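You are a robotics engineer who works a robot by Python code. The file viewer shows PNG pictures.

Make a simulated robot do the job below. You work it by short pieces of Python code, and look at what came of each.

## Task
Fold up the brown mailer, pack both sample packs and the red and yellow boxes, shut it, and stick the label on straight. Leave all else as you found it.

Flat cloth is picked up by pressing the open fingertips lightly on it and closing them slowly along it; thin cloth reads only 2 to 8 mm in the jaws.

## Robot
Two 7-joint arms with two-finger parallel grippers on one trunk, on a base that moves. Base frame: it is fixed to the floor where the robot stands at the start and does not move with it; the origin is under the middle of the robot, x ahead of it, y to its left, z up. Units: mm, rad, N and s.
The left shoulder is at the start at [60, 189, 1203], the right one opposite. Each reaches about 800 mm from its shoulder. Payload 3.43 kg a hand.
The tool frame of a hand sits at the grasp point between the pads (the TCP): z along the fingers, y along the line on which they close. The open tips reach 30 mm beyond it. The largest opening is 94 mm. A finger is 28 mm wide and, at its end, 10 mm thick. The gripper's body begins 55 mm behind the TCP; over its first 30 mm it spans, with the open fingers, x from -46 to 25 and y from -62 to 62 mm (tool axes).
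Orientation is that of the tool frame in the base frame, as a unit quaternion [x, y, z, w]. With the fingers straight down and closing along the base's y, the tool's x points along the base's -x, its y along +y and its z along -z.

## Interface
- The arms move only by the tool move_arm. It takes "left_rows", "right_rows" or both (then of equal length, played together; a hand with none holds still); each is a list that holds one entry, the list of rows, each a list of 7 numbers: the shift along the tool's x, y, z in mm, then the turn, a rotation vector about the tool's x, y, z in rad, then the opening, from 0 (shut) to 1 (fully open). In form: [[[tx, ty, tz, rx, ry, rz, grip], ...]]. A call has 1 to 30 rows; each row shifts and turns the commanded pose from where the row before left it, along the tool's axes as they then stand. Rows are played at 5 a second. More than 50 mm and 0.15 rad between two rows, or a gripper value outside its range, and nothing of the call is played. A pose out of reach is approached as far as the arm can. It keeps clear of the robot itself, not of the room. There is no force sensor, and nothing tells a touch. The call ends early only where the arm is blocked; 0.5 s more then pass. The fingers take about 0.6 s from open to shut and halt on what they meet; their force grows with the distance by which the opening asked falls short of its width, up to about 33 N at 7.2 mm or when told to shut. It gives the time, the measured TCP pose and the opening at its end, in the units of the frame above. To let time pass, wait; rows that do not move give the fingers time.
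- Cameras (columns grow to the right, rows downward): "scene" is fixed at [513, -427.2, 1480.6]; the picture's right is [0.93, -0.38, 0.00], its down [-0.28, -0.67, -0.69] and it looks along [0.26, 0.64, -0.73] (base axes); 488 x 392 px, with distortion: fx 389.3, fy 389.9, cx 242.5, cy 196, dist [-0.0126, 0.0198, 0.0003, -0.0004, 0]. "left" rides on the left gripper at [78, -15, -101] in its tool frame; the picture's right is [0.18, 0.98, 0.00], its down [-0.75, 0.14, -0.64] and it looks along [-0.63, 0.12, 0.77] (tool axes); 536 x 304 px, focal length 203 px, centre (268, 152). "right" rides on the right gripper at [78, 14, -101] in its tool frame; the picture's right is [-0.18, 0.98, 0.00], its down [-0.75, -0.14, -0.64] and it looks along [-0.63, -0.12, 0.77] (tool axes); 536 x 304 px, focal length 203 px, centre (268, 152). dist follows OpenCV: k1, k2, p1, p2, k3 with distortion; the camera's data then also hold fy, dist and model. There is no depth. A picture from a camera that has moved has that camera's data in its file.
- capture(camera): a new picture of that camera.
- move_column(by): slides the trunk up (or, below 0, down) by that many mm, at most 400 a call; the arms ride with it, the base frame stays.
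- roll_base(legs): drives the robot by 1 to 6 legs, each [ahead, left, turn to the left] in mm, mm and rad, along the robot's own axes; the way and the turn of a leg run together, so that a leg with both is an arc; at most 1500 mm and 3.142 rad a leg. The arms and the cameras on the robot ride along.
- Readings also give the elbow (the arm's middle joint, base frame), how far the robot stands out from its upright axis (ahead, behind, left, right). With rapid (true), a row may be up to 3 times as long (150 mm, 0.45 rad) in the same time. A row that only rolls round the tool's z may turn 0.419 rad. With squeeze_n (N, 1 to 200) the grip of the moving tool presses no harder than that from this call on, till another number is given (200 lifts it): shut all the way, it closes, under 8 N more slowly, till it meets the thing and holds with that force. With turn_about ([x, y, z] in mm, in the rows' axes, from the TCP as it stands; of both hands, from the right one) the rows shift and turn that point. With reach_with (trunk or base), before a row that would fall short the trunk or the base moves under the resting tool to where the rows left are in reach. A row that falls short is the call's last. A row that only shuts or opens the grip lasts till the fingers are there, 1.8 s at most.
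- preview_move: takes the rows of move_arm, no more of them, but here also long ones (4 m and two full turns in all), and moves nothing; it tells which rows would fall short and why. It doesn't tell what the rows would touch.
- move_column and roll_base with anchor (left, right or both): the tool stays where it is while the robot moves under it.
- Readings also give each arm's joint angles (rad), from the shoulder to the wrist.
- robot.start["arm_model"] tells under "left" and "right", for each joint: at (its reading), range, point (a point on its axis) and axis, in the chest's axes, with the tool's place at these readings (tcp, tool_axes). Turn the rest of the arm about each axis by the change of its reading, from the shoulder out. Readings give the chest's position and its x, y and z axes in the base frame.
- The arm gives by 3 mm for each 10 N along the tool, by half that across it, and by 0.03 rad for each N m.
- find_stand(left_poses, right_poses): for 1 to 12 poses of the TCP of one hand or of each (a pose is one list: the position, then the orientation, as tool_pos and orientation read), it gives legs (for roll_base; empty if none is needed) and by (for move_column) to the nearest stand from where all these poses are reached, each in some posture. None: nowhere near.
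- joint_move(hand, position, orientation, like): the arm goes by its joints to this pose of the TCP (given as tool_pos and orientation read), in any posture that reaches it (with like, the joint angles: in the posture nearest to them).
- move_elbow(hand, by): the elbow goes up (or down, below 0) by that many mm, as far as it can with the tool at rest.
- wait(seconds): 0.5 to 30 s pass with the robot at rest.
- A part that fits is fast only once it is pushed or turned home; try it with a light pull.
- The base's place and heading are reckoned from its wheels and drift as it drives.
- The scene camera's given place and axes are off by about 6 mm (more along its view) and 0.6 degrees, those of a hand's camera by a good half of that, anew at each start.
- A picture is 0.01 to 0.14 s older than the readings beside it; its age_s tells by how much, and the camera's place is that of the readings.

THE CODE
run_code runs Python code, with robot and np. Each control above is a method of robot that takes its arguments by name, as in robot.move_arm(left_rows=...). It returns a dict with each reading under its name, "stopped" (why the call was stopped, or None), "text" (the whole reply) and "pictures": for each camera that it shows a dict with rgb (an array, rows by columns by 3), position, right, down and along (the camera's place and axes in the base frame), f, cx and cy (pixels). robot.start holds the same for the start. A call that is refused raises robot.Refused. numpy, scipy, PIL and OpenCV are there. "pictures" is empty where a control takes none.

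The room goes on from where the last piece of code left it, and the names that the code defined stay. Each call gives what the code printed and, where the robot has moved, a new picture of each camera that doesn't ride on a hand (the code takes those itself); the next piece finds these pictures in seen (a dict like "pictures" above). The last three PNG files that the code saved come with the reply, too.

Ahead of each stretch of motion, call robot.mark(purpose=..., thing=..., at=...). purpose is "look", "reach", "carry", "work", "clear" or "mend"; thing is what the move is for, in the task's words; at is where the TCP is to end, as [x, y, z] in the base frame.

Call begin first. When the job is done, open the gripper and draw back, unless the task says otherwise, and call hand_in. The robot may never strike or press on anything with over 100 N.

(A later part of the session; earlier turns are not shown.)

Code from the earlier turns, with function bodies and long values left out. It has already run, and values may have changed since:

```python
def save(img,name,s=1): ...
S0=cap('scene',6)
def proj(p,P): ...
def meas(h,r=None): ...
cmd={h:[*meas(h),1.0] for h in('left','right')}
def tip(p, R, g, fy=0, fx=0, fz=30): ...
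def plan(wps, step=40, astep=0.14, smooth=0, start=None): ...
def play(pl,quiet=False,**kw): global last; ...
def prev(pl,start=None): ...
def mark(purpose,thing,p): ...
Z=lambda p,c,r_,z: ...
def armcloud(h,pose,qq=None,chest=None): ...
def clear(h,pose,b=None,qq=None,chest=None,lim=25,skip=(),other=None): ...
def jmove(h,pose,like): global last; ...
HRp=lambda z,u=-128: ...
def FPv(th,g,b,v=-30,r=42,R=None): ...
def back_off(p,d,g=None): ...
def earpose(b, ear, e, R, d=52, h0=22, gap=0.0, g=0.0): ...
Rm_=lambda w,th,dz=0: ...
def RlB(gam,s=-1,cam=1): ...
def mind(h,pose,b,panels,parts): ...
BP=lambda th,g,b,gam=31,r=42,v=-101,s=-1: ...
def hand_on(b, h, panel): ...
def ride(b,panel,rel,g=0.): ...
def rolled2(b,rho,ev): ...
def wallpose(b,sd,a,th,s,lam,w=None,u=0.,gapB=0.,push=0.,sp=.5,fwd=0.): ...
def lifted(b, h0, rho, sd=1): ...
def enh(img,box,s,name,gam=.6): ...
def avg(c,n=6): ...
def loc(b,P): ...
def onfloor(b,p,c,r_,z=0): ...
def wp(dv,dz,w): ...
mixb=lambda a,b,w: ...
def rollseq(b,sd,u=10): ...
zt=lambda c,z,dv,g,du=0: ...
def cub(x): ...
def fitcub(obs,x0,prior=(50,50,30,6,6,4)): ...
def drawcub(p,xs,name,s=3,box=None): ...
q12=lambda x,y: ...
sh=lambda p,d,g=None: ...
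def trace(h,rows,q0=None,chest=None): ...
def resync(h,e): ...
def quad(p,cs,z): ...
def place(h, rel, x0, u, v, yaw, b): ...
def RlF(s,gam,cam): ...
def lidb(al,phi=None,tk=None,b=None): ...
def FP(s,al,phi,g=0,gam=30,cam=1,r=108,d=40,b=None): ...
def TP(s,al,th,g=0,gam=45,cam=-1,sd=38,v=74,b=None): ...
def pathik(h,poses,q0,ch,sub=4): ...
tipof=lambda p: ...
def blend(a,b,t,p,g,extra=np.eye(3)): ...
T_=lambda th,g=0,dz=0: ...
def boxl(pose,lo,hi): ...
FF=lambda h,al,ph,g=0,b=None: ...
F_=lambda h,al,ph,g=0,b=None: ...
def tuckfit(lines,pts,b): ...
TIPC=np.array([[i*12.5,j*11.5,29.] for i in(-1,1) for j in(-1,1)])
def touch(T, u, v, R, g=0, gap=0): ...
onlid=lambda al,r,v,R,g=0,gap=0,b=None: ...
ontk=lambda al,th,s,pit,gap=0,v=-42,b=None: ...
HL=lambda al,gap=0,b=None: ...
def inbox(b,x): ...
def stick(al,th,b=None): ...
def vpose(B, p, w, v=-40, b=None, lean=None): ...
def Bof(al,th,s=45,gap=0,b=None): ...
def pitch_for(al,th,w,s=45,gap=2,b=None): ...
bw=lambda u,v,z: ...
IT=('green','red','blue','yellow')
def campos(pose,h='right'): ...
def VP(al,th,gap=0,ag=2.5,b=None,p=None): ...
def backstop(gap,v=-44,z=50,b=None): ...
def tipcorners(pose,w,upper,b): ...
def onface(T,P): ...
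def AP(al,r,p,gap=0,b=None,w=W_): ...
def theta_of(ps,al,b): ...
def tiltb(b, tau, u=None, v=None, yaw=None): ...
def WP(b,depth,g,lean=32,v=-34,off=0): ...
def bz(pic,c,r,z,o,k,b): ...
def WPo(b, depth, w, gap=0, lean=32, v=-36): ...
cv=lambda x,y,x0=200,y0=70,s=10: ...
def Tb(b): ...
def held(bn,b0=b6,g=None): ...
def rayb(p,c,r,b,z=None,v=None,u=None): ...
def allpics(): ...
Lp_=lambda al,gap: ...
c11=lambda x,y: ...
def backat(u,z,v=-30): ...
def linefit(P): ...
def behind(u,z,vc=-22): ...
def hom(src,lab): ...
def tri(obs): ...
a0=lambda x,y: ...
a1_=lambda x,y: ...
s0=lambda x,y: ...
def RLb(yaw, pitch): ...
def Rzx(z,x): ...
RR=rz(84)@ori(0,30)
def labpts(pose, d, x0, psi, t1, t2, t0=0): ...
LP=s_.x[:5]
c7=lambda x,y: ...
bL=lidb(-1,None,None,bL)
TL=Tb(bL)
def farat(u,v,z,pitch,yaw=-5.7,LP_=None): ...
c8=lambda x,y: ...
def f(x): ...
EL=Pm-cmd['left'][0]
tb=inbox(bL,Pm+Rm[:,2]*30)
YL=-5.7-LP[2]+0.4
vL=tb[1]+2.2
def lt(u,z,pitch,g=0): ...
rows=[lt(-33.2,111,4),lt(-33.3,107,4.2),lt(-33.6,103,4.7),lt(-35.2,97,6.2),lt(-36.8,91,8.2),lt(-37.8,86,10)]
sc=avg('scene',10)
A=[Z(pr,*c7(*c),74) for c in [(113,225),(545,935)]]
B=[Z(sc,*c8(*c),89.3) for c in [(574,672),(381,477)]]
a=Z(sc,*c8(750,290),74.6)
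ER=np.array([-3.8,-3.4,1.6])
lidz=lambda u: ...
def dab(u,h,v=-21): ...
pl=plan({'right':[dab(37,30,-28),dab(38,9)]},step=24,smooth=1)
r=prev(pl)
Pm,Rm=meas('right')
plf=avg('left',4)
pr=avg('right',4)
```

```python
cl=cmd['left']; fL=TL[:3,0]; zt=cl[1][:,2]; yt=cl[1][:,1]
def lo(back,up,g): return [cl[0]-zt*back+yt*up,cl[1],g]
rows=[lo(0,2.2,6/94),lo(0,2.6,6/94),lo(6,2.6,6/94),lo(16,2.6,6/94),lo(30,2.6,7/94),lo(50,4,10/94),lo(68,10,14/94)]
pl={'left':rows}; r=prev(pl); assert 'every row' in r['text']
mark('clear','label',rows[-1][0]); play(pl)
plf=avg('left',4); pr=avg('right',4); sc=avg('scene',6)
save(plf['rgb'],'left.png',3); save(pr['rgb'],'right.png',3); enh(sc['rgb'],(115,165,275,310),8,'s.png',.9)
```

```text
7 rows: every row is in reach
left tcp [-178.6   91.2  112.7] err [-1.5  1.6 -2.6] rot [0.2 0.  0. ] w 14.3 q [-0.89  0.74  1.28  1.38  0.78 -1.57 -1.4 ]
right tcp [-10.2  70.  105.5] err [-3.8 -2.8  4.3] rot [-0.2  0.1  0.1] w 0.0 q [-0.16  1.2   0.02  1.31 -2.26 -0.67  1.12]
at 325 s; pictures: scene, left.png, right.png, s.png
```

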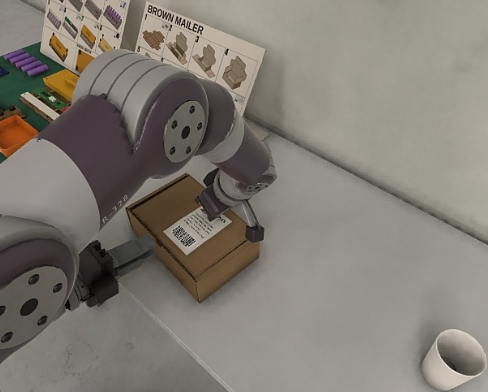

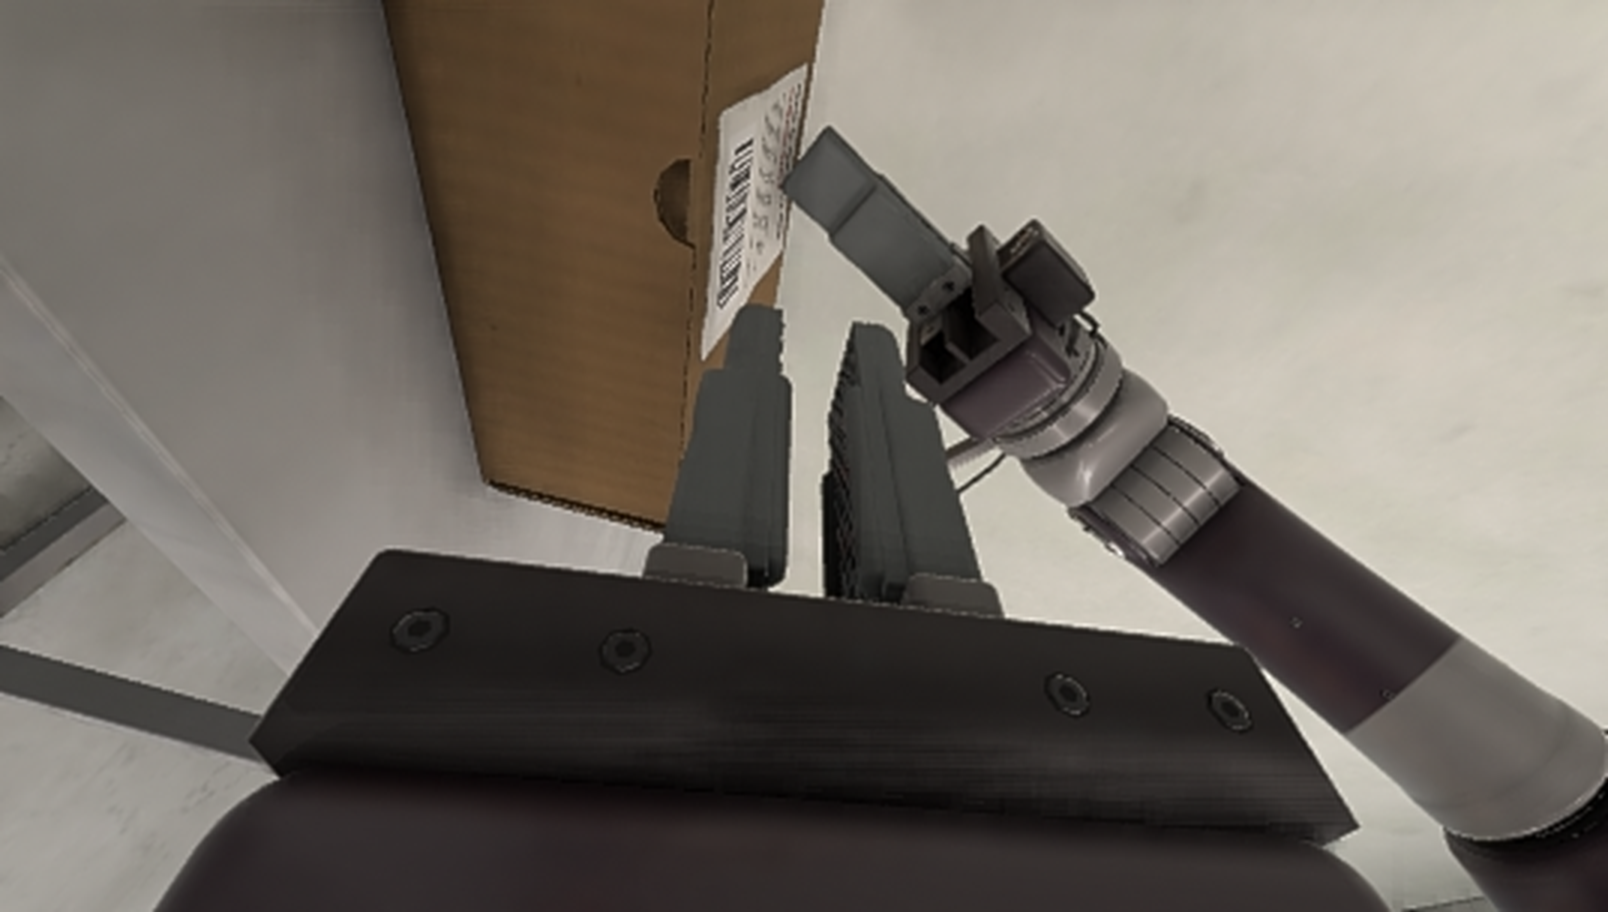

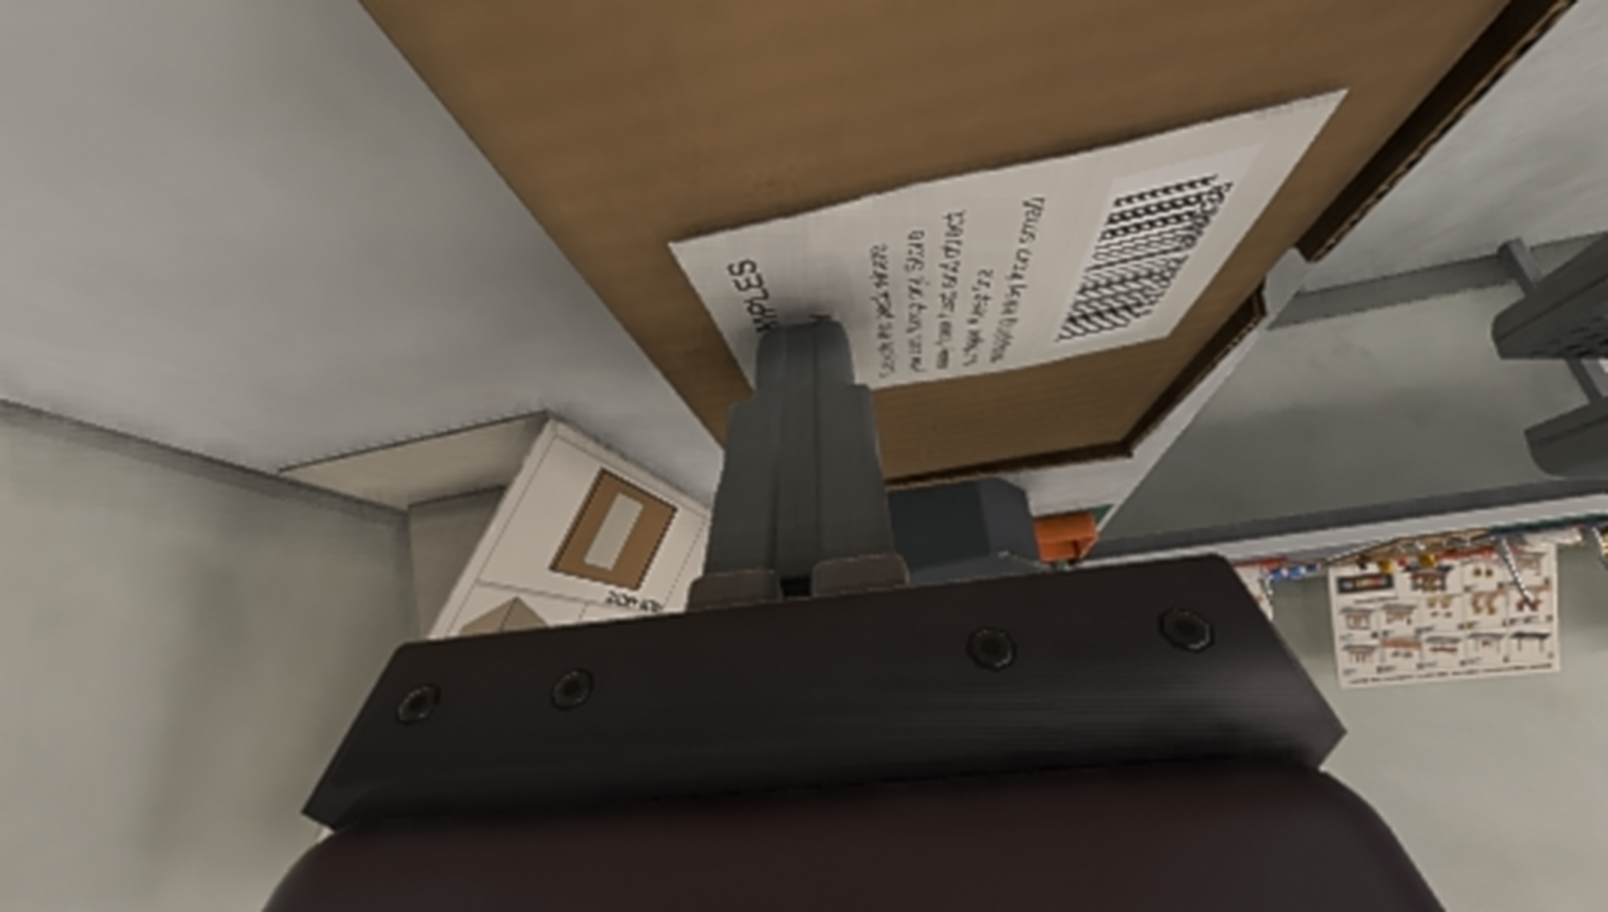

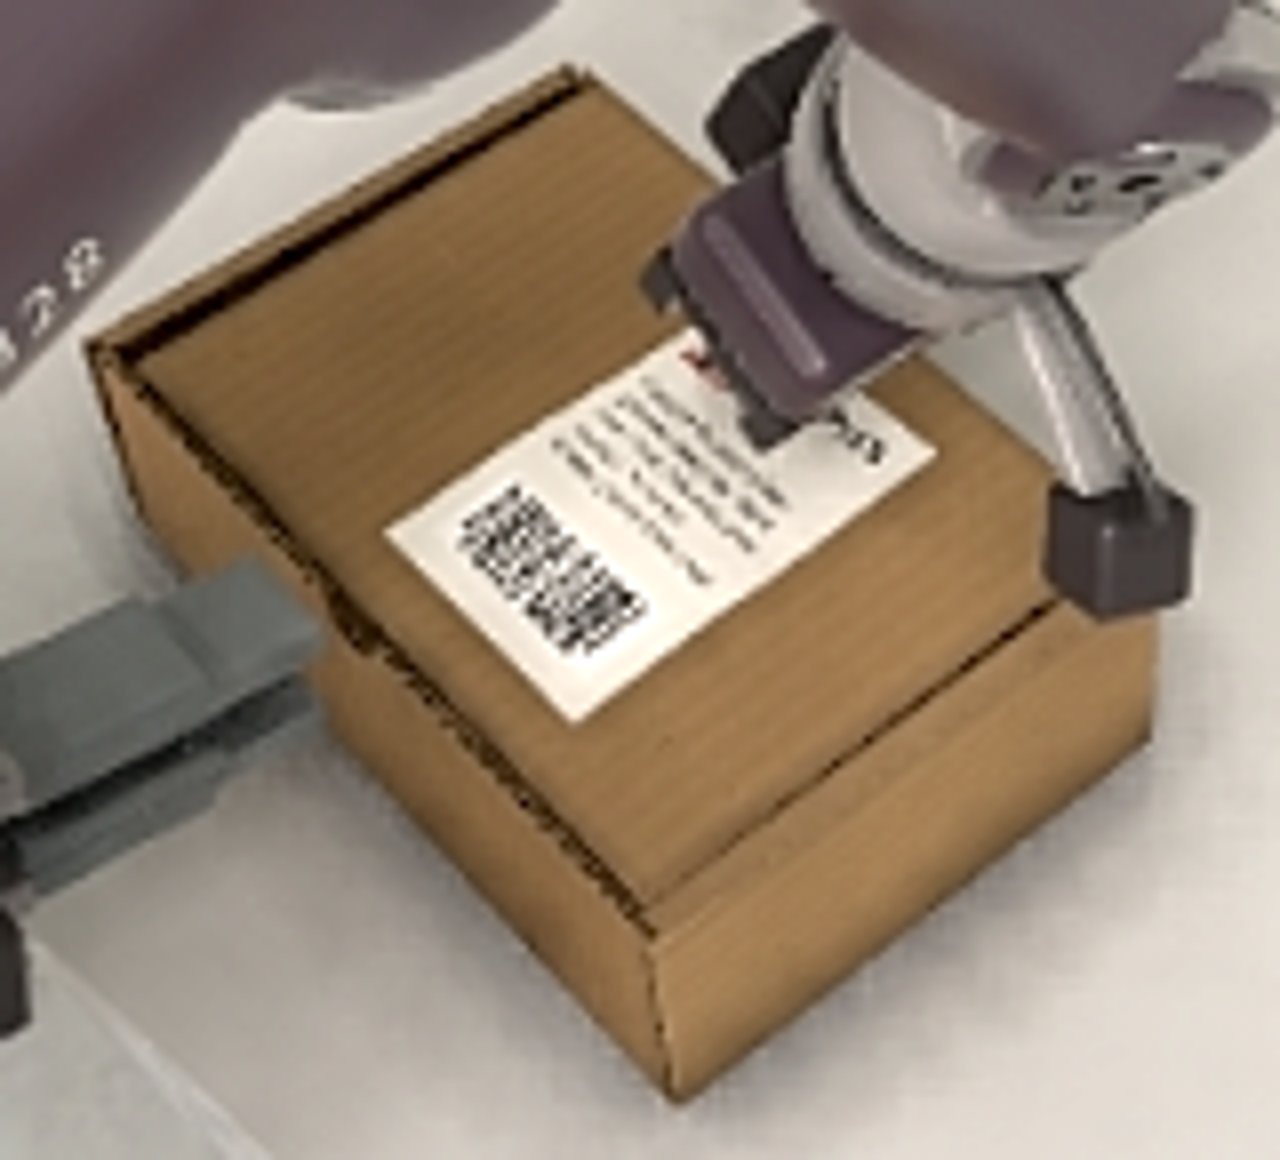

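```python
rows=[dab(37,7),dab(19,10),dab(1,6),dab(0,0),dab(0,-2.8),dab(0,-2.8)]
pl={'right':rows}; r=prev(pl); assert 'every row' in r['text']
print(clear('right',dab(-39,0),None,skip=IT,other=armcloud('left',cmd['left'])))
mark('work','label',rows[-1][0]); play(pl)
Pm,Rm=meas('right'); print(inbox(bL,Pm+Rm@[12.5,0,29.5]).round(1))
rows=[dab(-1,7),dab(-19,10),dab(-38,6),dab(-39,0),dab(-39,-3),dab(-39,-3)]
mark('work','label',rows[-1][0]); play({'right':rows})
Pm,Rm=meas('right'); print(inbox(bL,Pm+Rm@[12.5,0,29.5]).round(1))
plf=avg('left',4); pr=avg('right',4)
save(plf['rgb'],'left.png',3); save(pr['rgb'],'right.png',3)
```

```text
6 rows: every row is in reach
body-other 23
left tcp [-178.7   90.7  112.9] err [-1.7  1.1 -2.4] rot [0.1 0.1 0. ] w 14.3 q [-0.89  0.74  1.28  1.38  0.78 -1.57 -1.4 ]
right tcp [-47.3  74.3 104.4] err [-3.1 -2.3  4.2] rot [-0.2 -0.2 -0.1] w 0.0 q [-0.18  1.07  0.11  1.48 -2.09 -0.58  0.93]
[  0.7 -19.9  72.6]
left tcp [-178.9   91.1  113. ] err [-1.9  1.5 -2.3] rot [0.1 0.1 0. ] w 14.3 q [-0.89  0.74  1.28  1.38  0.78 -1.57 -1.4 ]
right tcp [-86.9  78.2 102.9] err [-3.9 -2.3  3.7] rot [-0.1 -0.  -0.1] w 0.0 q [-0.21  0.96  0.21  1.6  -1.89 -0.52  0.73]
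[-39.2 -20.   71.1]
at 328 s; pictures: scene, left.png, right.png
```

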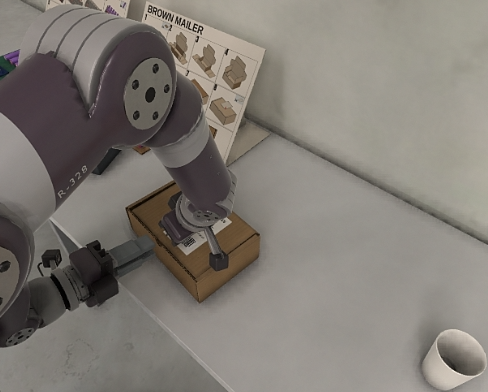

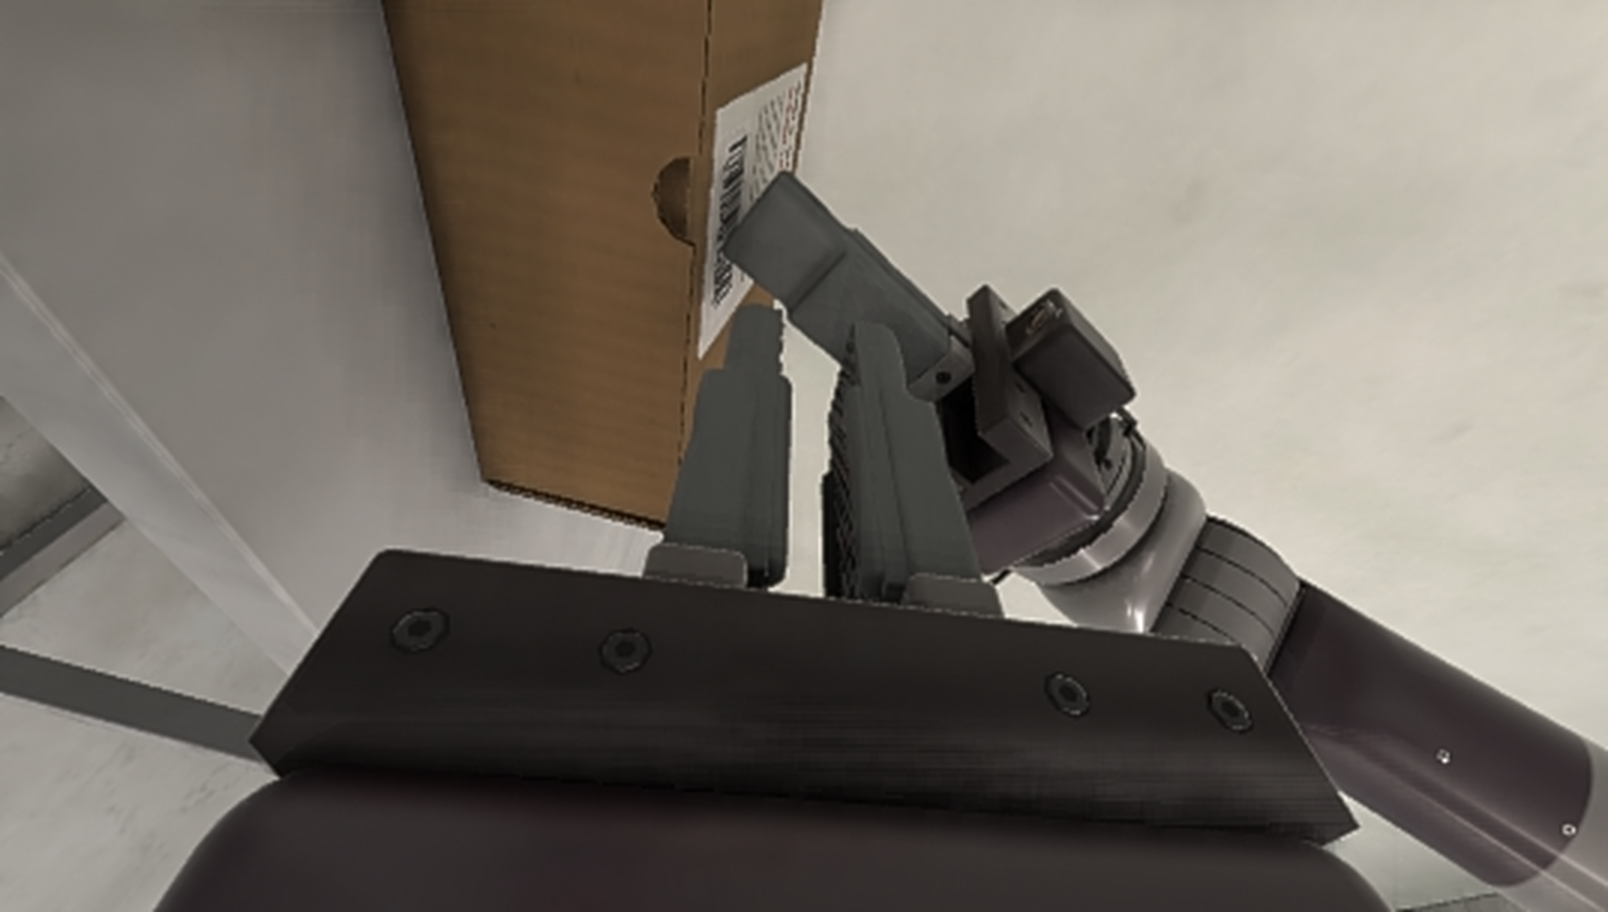

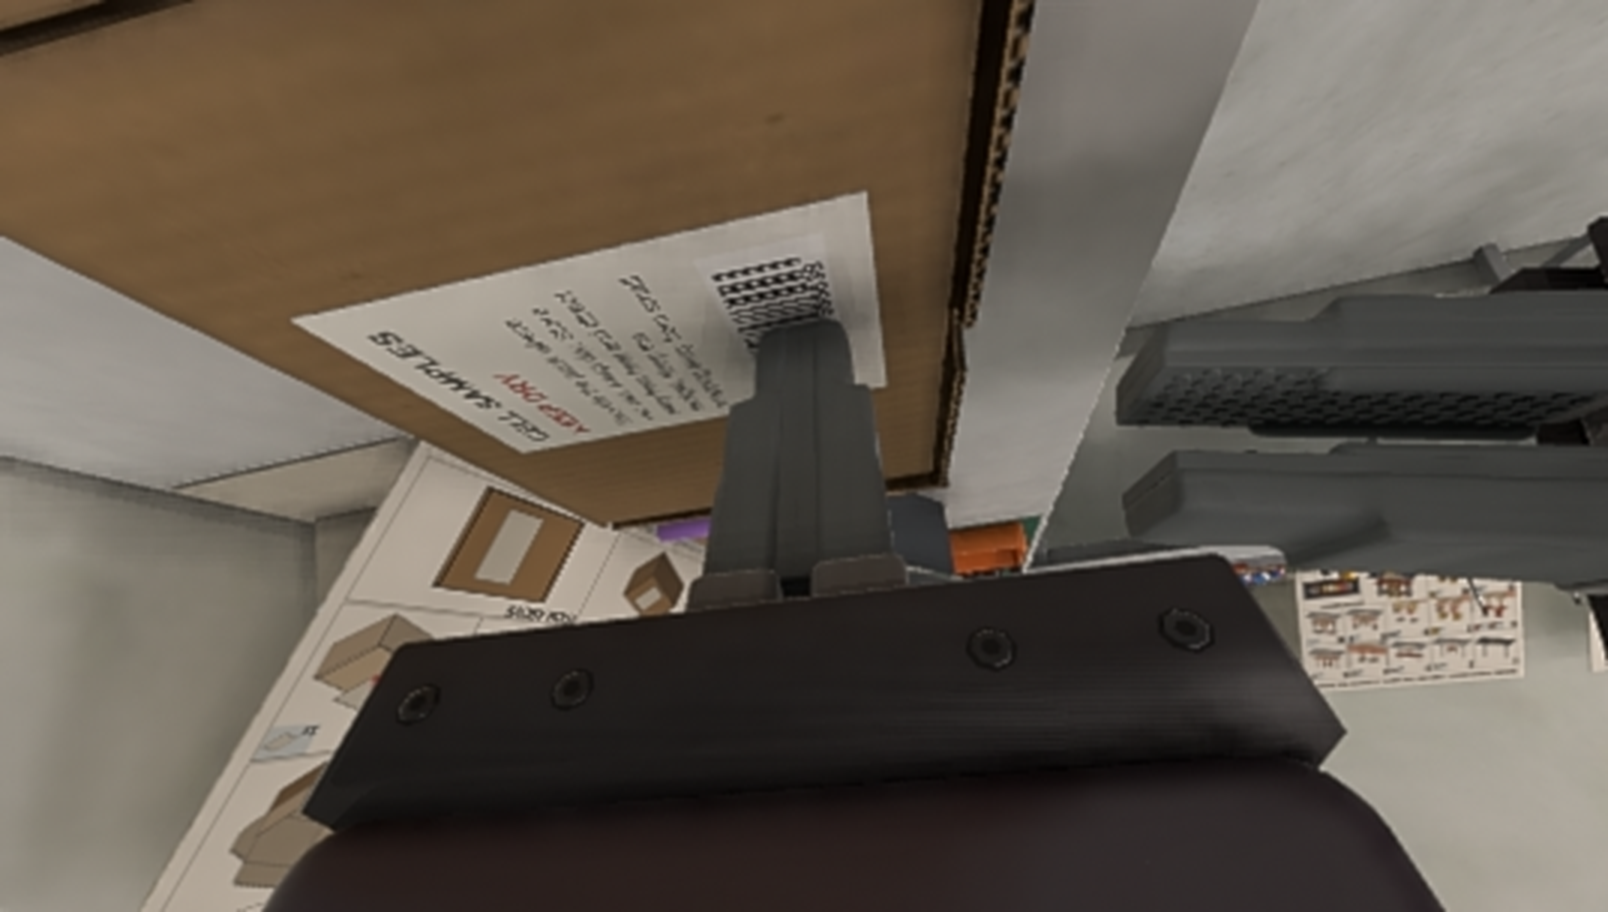

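```python
cr=cmd['right']; cl=cmd['left']
r1=sh(cr,[0,-2,22]); r2=tip([-78,15,150],RR,.6); r3=tip([-70,-60,200],RR,1)
l1=[cl[0]+[-2,10,8],cl[1],.2]; l2=tip([-145,190,160],RLb(-5,18),.7); l3=tip([-140,280,200],RLb(-5,25),1)
pl=plan({'left':[l1,l2,l3],'right':[r1,r2,r3]},step=36,smooth=1); r=prev(pl); assert 'every row' in r['text']
for a,b_ in zip(pl['left'],pl['right']): print(tipof(a).round(0),tipof(b_).round(0),clear('left',a,bL,skip=IT+('label',),other=armcloud('right',b_)),'|',clear('right',b_,bL,skip=IT,lim=12))
mark('clear','mailer',r3[0]); play(pl)
plf=avg('left',4); pr=avg('right',8); sc=avg('scene',10)
save(plf['rgb'],'left.png',3); save(pr['rgb'],'right.png',3); enh(sc['rgb'],(115,165,275,310),8,'s.png',.9)
```

```text
7 rows: left hand would fall short: row 3, 4, 5, 6, 7 (row 3: the arm would meet the robot's body; short by 29.0 mm and 0.035 rad; another posture of the arm reaches the last pose; with reach_with the robot looks for a place from which the rows are in reach)
Traceback (most recent call last):
  File "code267", line 4, in <module>
    pl=plan({'left':[l1,l2,l3],'right':[r1,r2,r3]},step=36,smooth=1); r=prev(pl); assert 'every row' in r['text']
                                                                                         ^^^^^^^^^^^^^^^^^^^^^^^^
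AssertionError
at 328 s; pictures: scene
```

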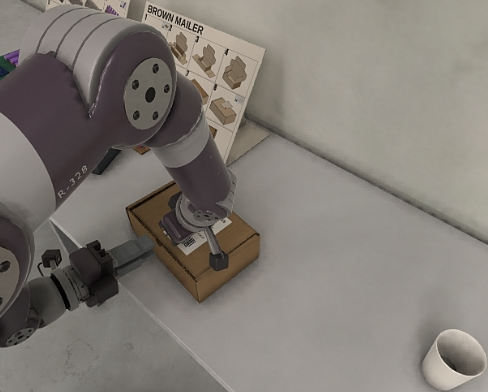

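```python
l1=[cl[0]+[6,14,14],cl[1],.2]; l2=tip([-115,185,165],RLb(-5,16),.6); l3=tip([-105,285,205],RLb(-2,24),1)
pl=plan({'left':[l1,l2,l3],'right':[r1,r2,r3]},step=36,smooth=1); r=prev(pl)
for a,b_ in zip(pl['left'],pl['right']): print(tipof(a).round(0),tipof(b_).round(0),clear('left',a,bL,skip=IT+('label',),other=armcloud('right',b_)),'|',clear('right',b_,bL,skip=IT,lim=12))
if 'every row' in r['text']:
    mark('clear','mailer',r3[0]); play(pl)
    plf=avg('left',4); pr=avg('right',8); sc=avg('scene',10)
    save(plf['rgb'],'left.png',3); save(pr['rgb'],'right.png',3); enh(sc['rgb'],(115,165,275,310),8,'s.png',.9)
```

```text
7 rows: every row is in reach
[-139.  111.  128.] [-81.  83. 100.]  | 
[-130.  138.  142.] [-80.  59. 119.]  | 
[-121.  166.  156.] [-79.  33. 137.]  | 
[-115.  195.  168.] [-77.   9. 154.]  | 
[-111.  225.  181.] [-75. -15. 170.]  | 
[-108.  255.  193.] [-72. -37. 185.]  | 
[-105.  285.  205.] [-70. -60. 200.]  | 
left tcp [-135.4  285.4  215.3] err [-3.  -0.6 -1.9] rot [-0.  -0.1 -0.1] w 93.7 q [ 0.14  0.17  1.11  2.   -0.17 -1.29 -1.6 ]
right tcp [-74.1 -77.3 227.5] err [-2.5 -2.4  1.5] rot [-0.2  0.3  0.1] w 94.0 q [ 0.16  0.72  0.07  1.73 -2.38 -0.81  0.92]
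at 330 s; pictures: scene, left.png, right.png, s.png
```

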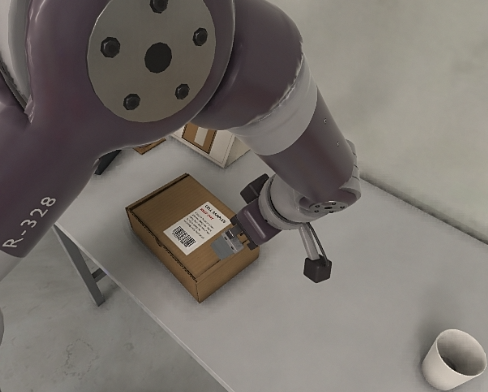

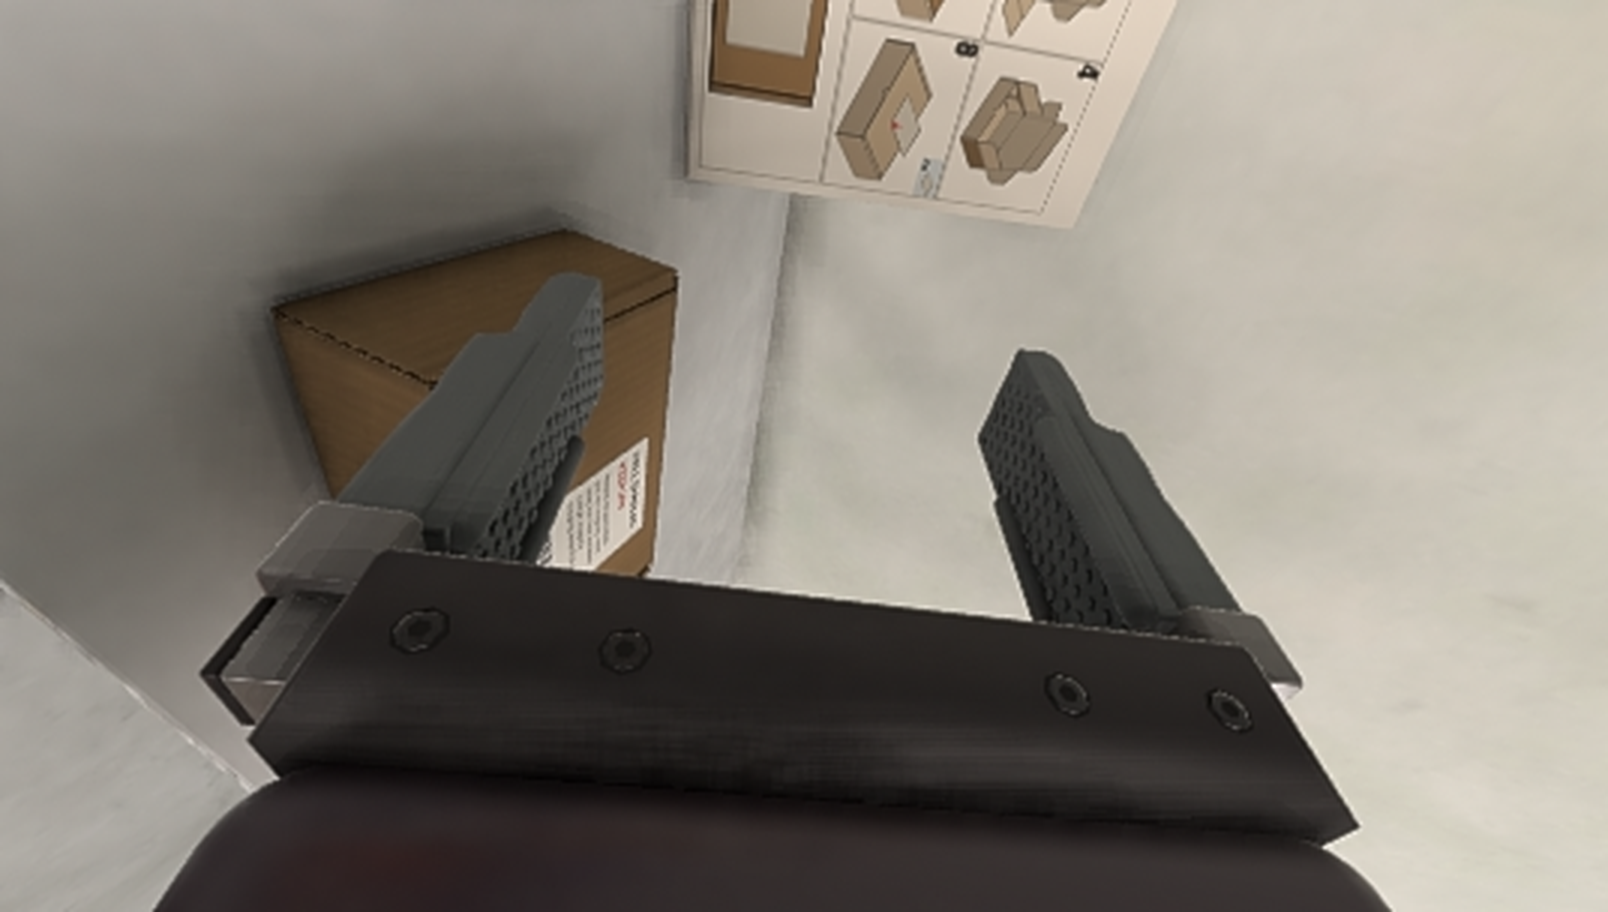

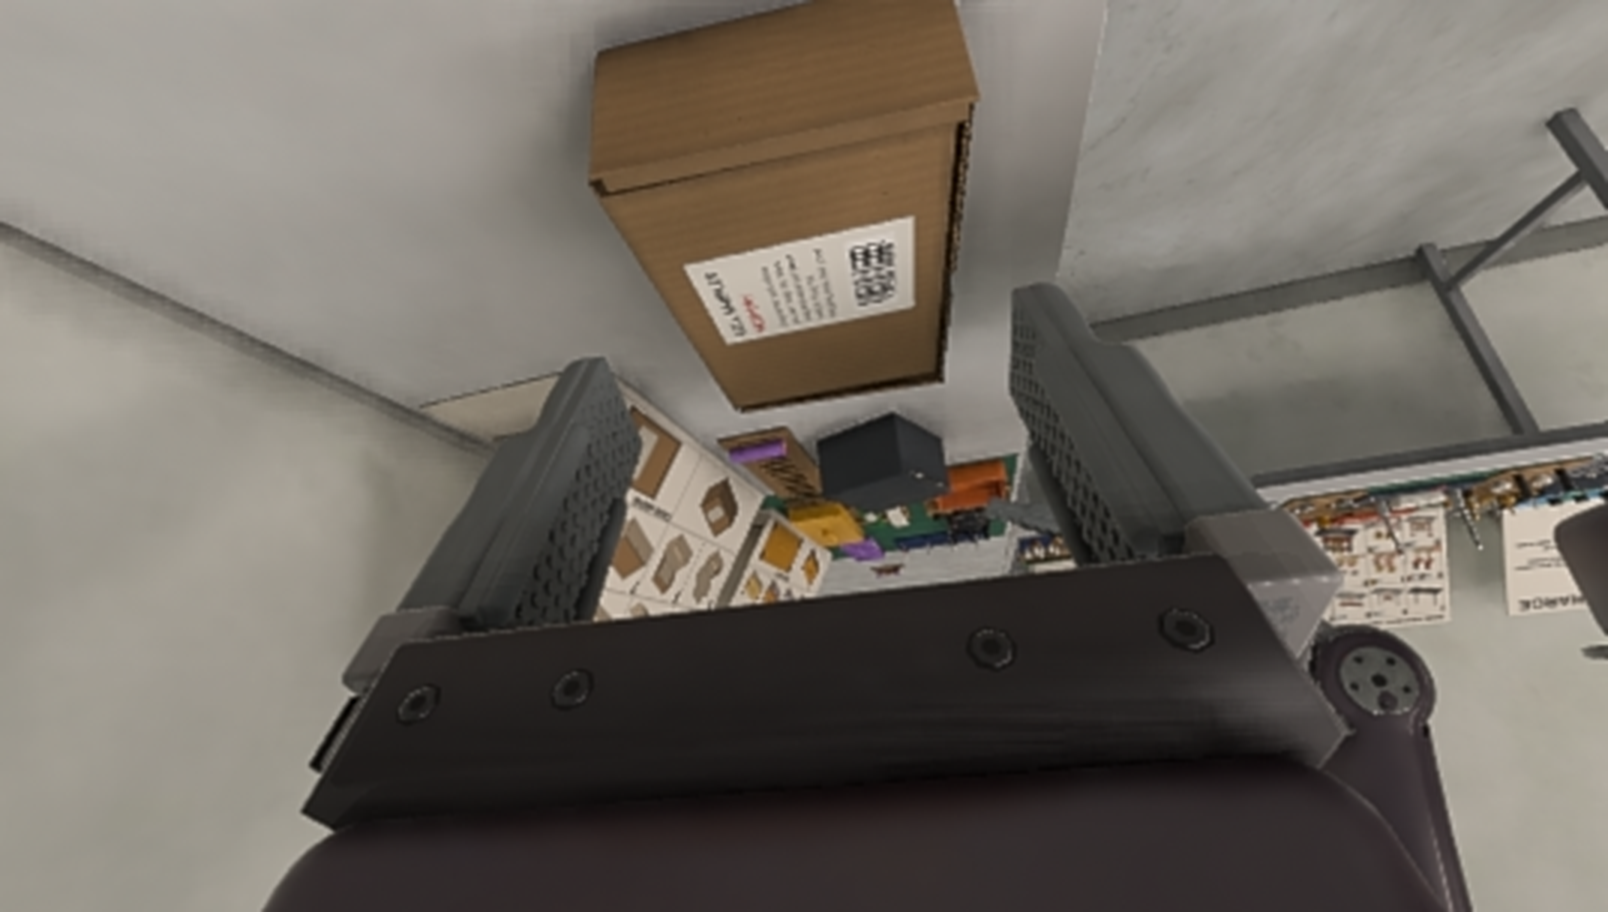

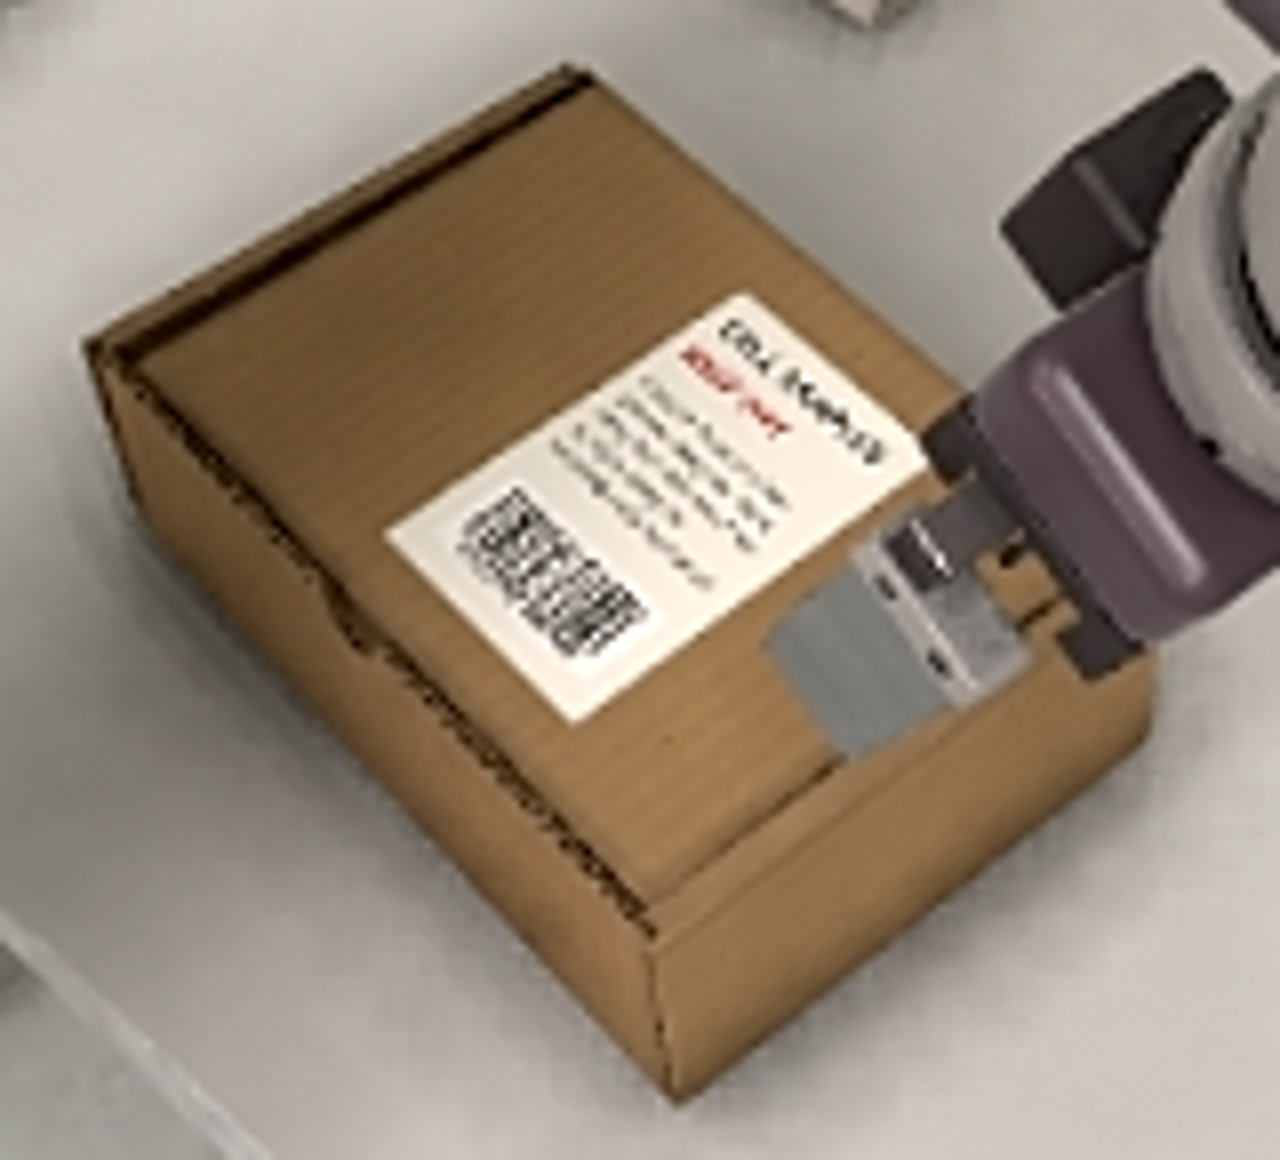

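```python
pr_a=pr
last=robot.wait(seconds=3)
pr=avg('right',8); sc=avg('scene',10)
print('change over 3 s',np.abs(pr['rgb'].astype(float)-pr_a['rgb'])[0:140,190:330].mean().round(2))
from scipy.ndimage import map_coordinates
def rect(p,s=4):
    us=np.arange(90,-90,-1/s); vs=np.arange(130,-130,-1/s); U,V_=np.meshgrid(us,vs,indexing='ij')
    P=np.c_[U.ravel(),V_.ravel(),lidz(U.ravel())]@TL[:3,:3].T+TL[:3,3]; c=np.array(proj(p,P))
    return np.dstack([map_coordinates(p['rgb'][...,k].astype(float),[c[:,1],c[:,0]],order=1).reshape(U.shape) for k in range(3)]),us,vs
for nm,p in (('right',pr),('scene',sc)):
    im,us,vs=rect(p); save(np.clip(im,0,255).astype(np.uint8),nm+'_top.png',1)
    bl=im[...,2]; th=(np.median(bl[np.abs(us-50)<4][:,np.abs(vs+20)<30])+np.median(bl[np.abs(us)<30][:,np.abs(vs-60)<20]))/2
    eL=[(us[i],vs[np.nonzero((bl[i]>th)&(np.abs(vs-18)<8))[0][0]]) for i in range(len(us)) if abs(us[i])<50]
    eN=[(vs[j],us[np.nonzero((bl[:,j]>th)&(np.abs(us+58)<8))[0][-1]]) for j in range(len(vs)) if abs(vs[j]+21)<30]
    eF=[(vs[j],us[np.nonzero((bl[:,j]>th)&(np.abs(us-58)<8))[0][0]]) for j in range(len(vs)) if abs(vs[j]+15)<25]
    for k,e,sg in(('left edge',eL,1),('near edge',eN,-1),('far edge',eF,-1)):
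        e=np.array(e); a=np.polyfit(e[:,0],e[:,1],1); print(nm,k,'angle',round(sg*np.degrees(a[0]),2),'at',e[:,1].mean().round(1))
save(np.hstack([S0['rgb'],np.clip(sc['rgb'],0,255).astype(np.uint8)]),'cmp.png',1.6 if False else 2)
```

```text
change over 3 s 1.99
right left edge angle 1.39 at 12.0
right near edge angle -0.12 at -57.2
right far edge angle 0.52 at 56.1
scene left edge angle 0.47 at 16.5
scene near edge angle -0.33 at -59.9
scene far edge angle 0.18 at 54.6
at 333 s; pictures: scene, right_top.png, scene_top.png, cmp.png
```

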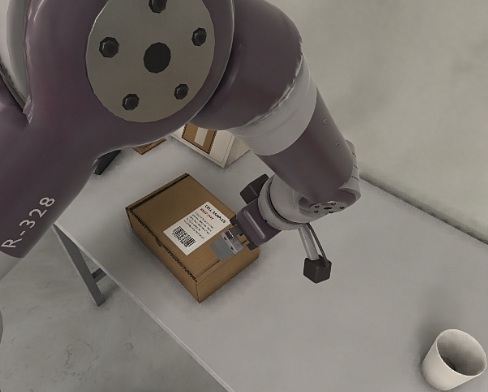

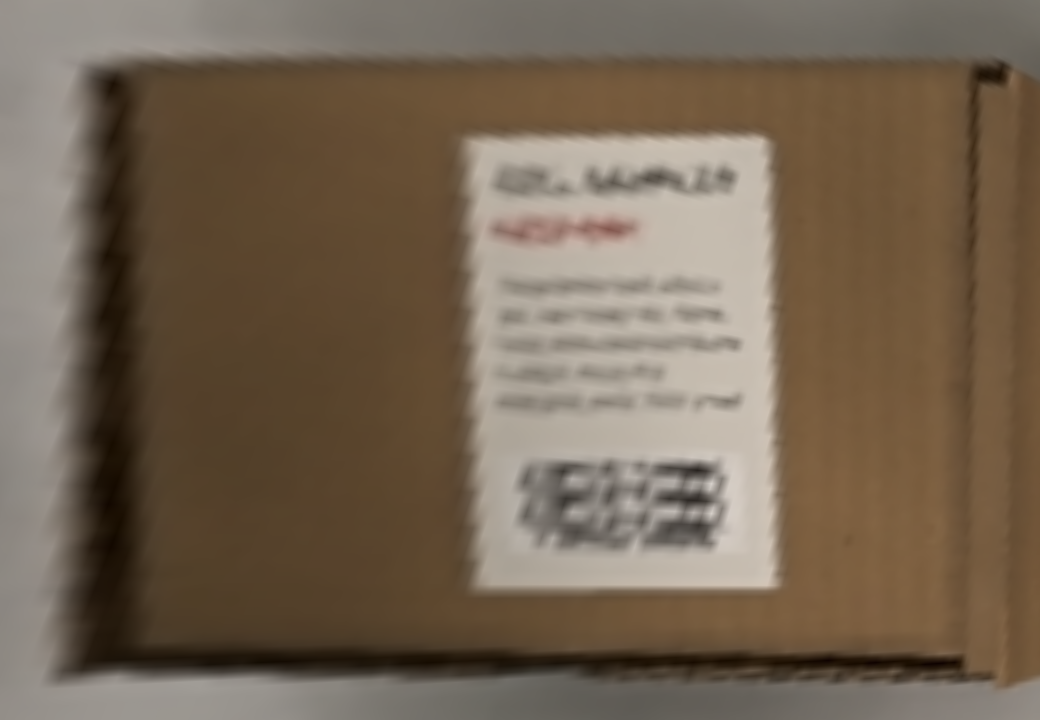

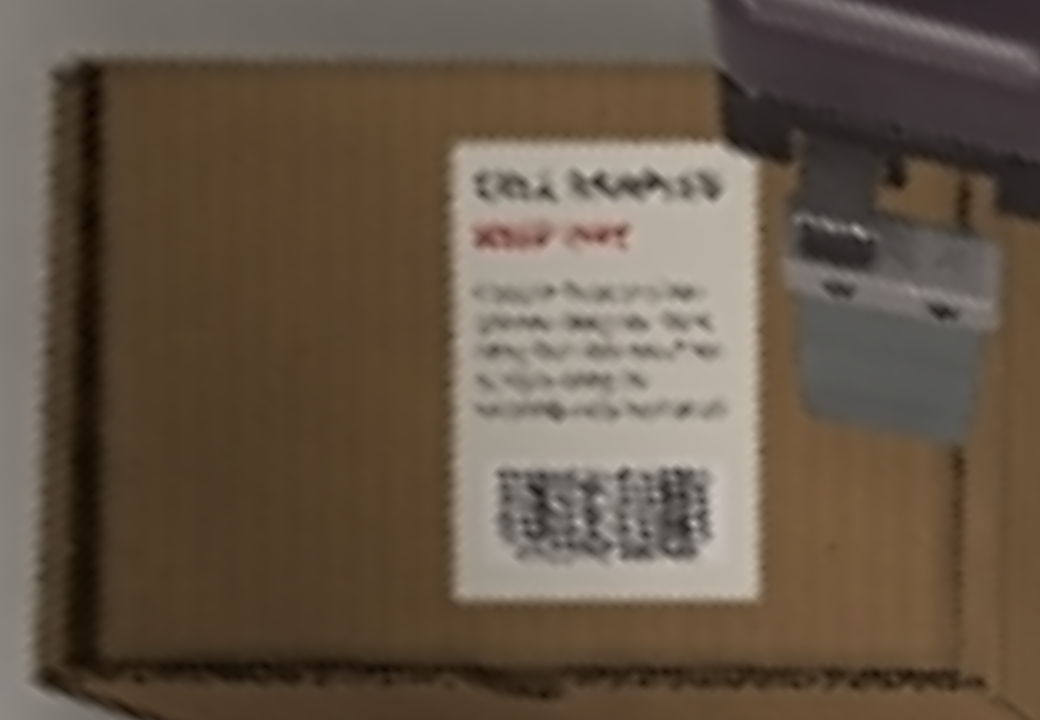

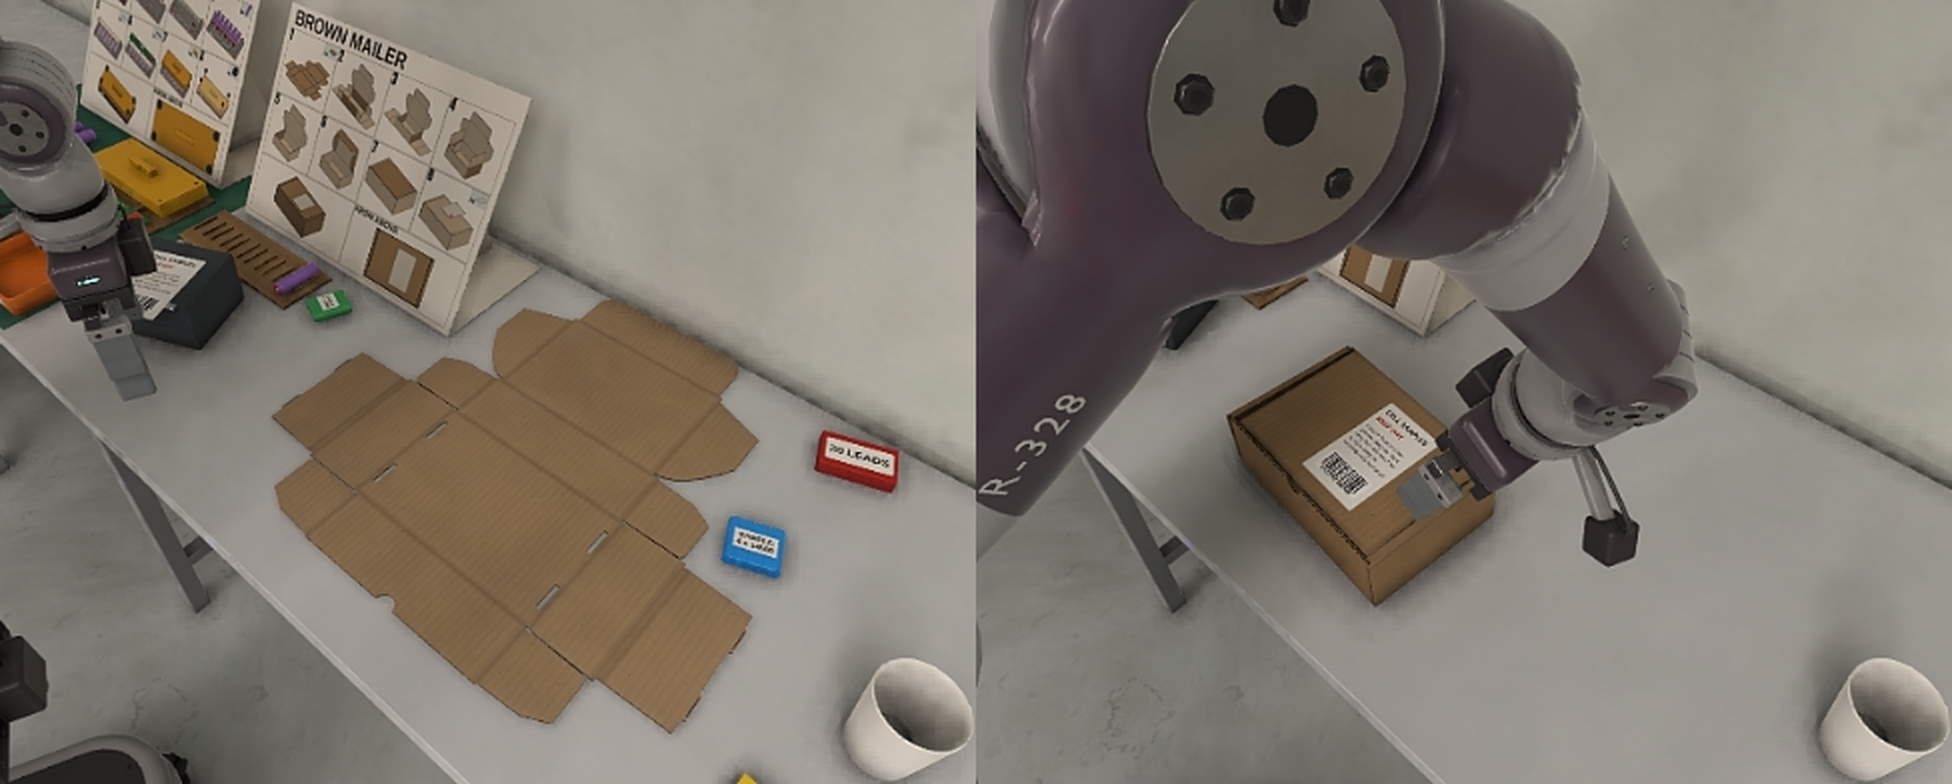

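Request:
hand_in()

```text
Handed in.
```

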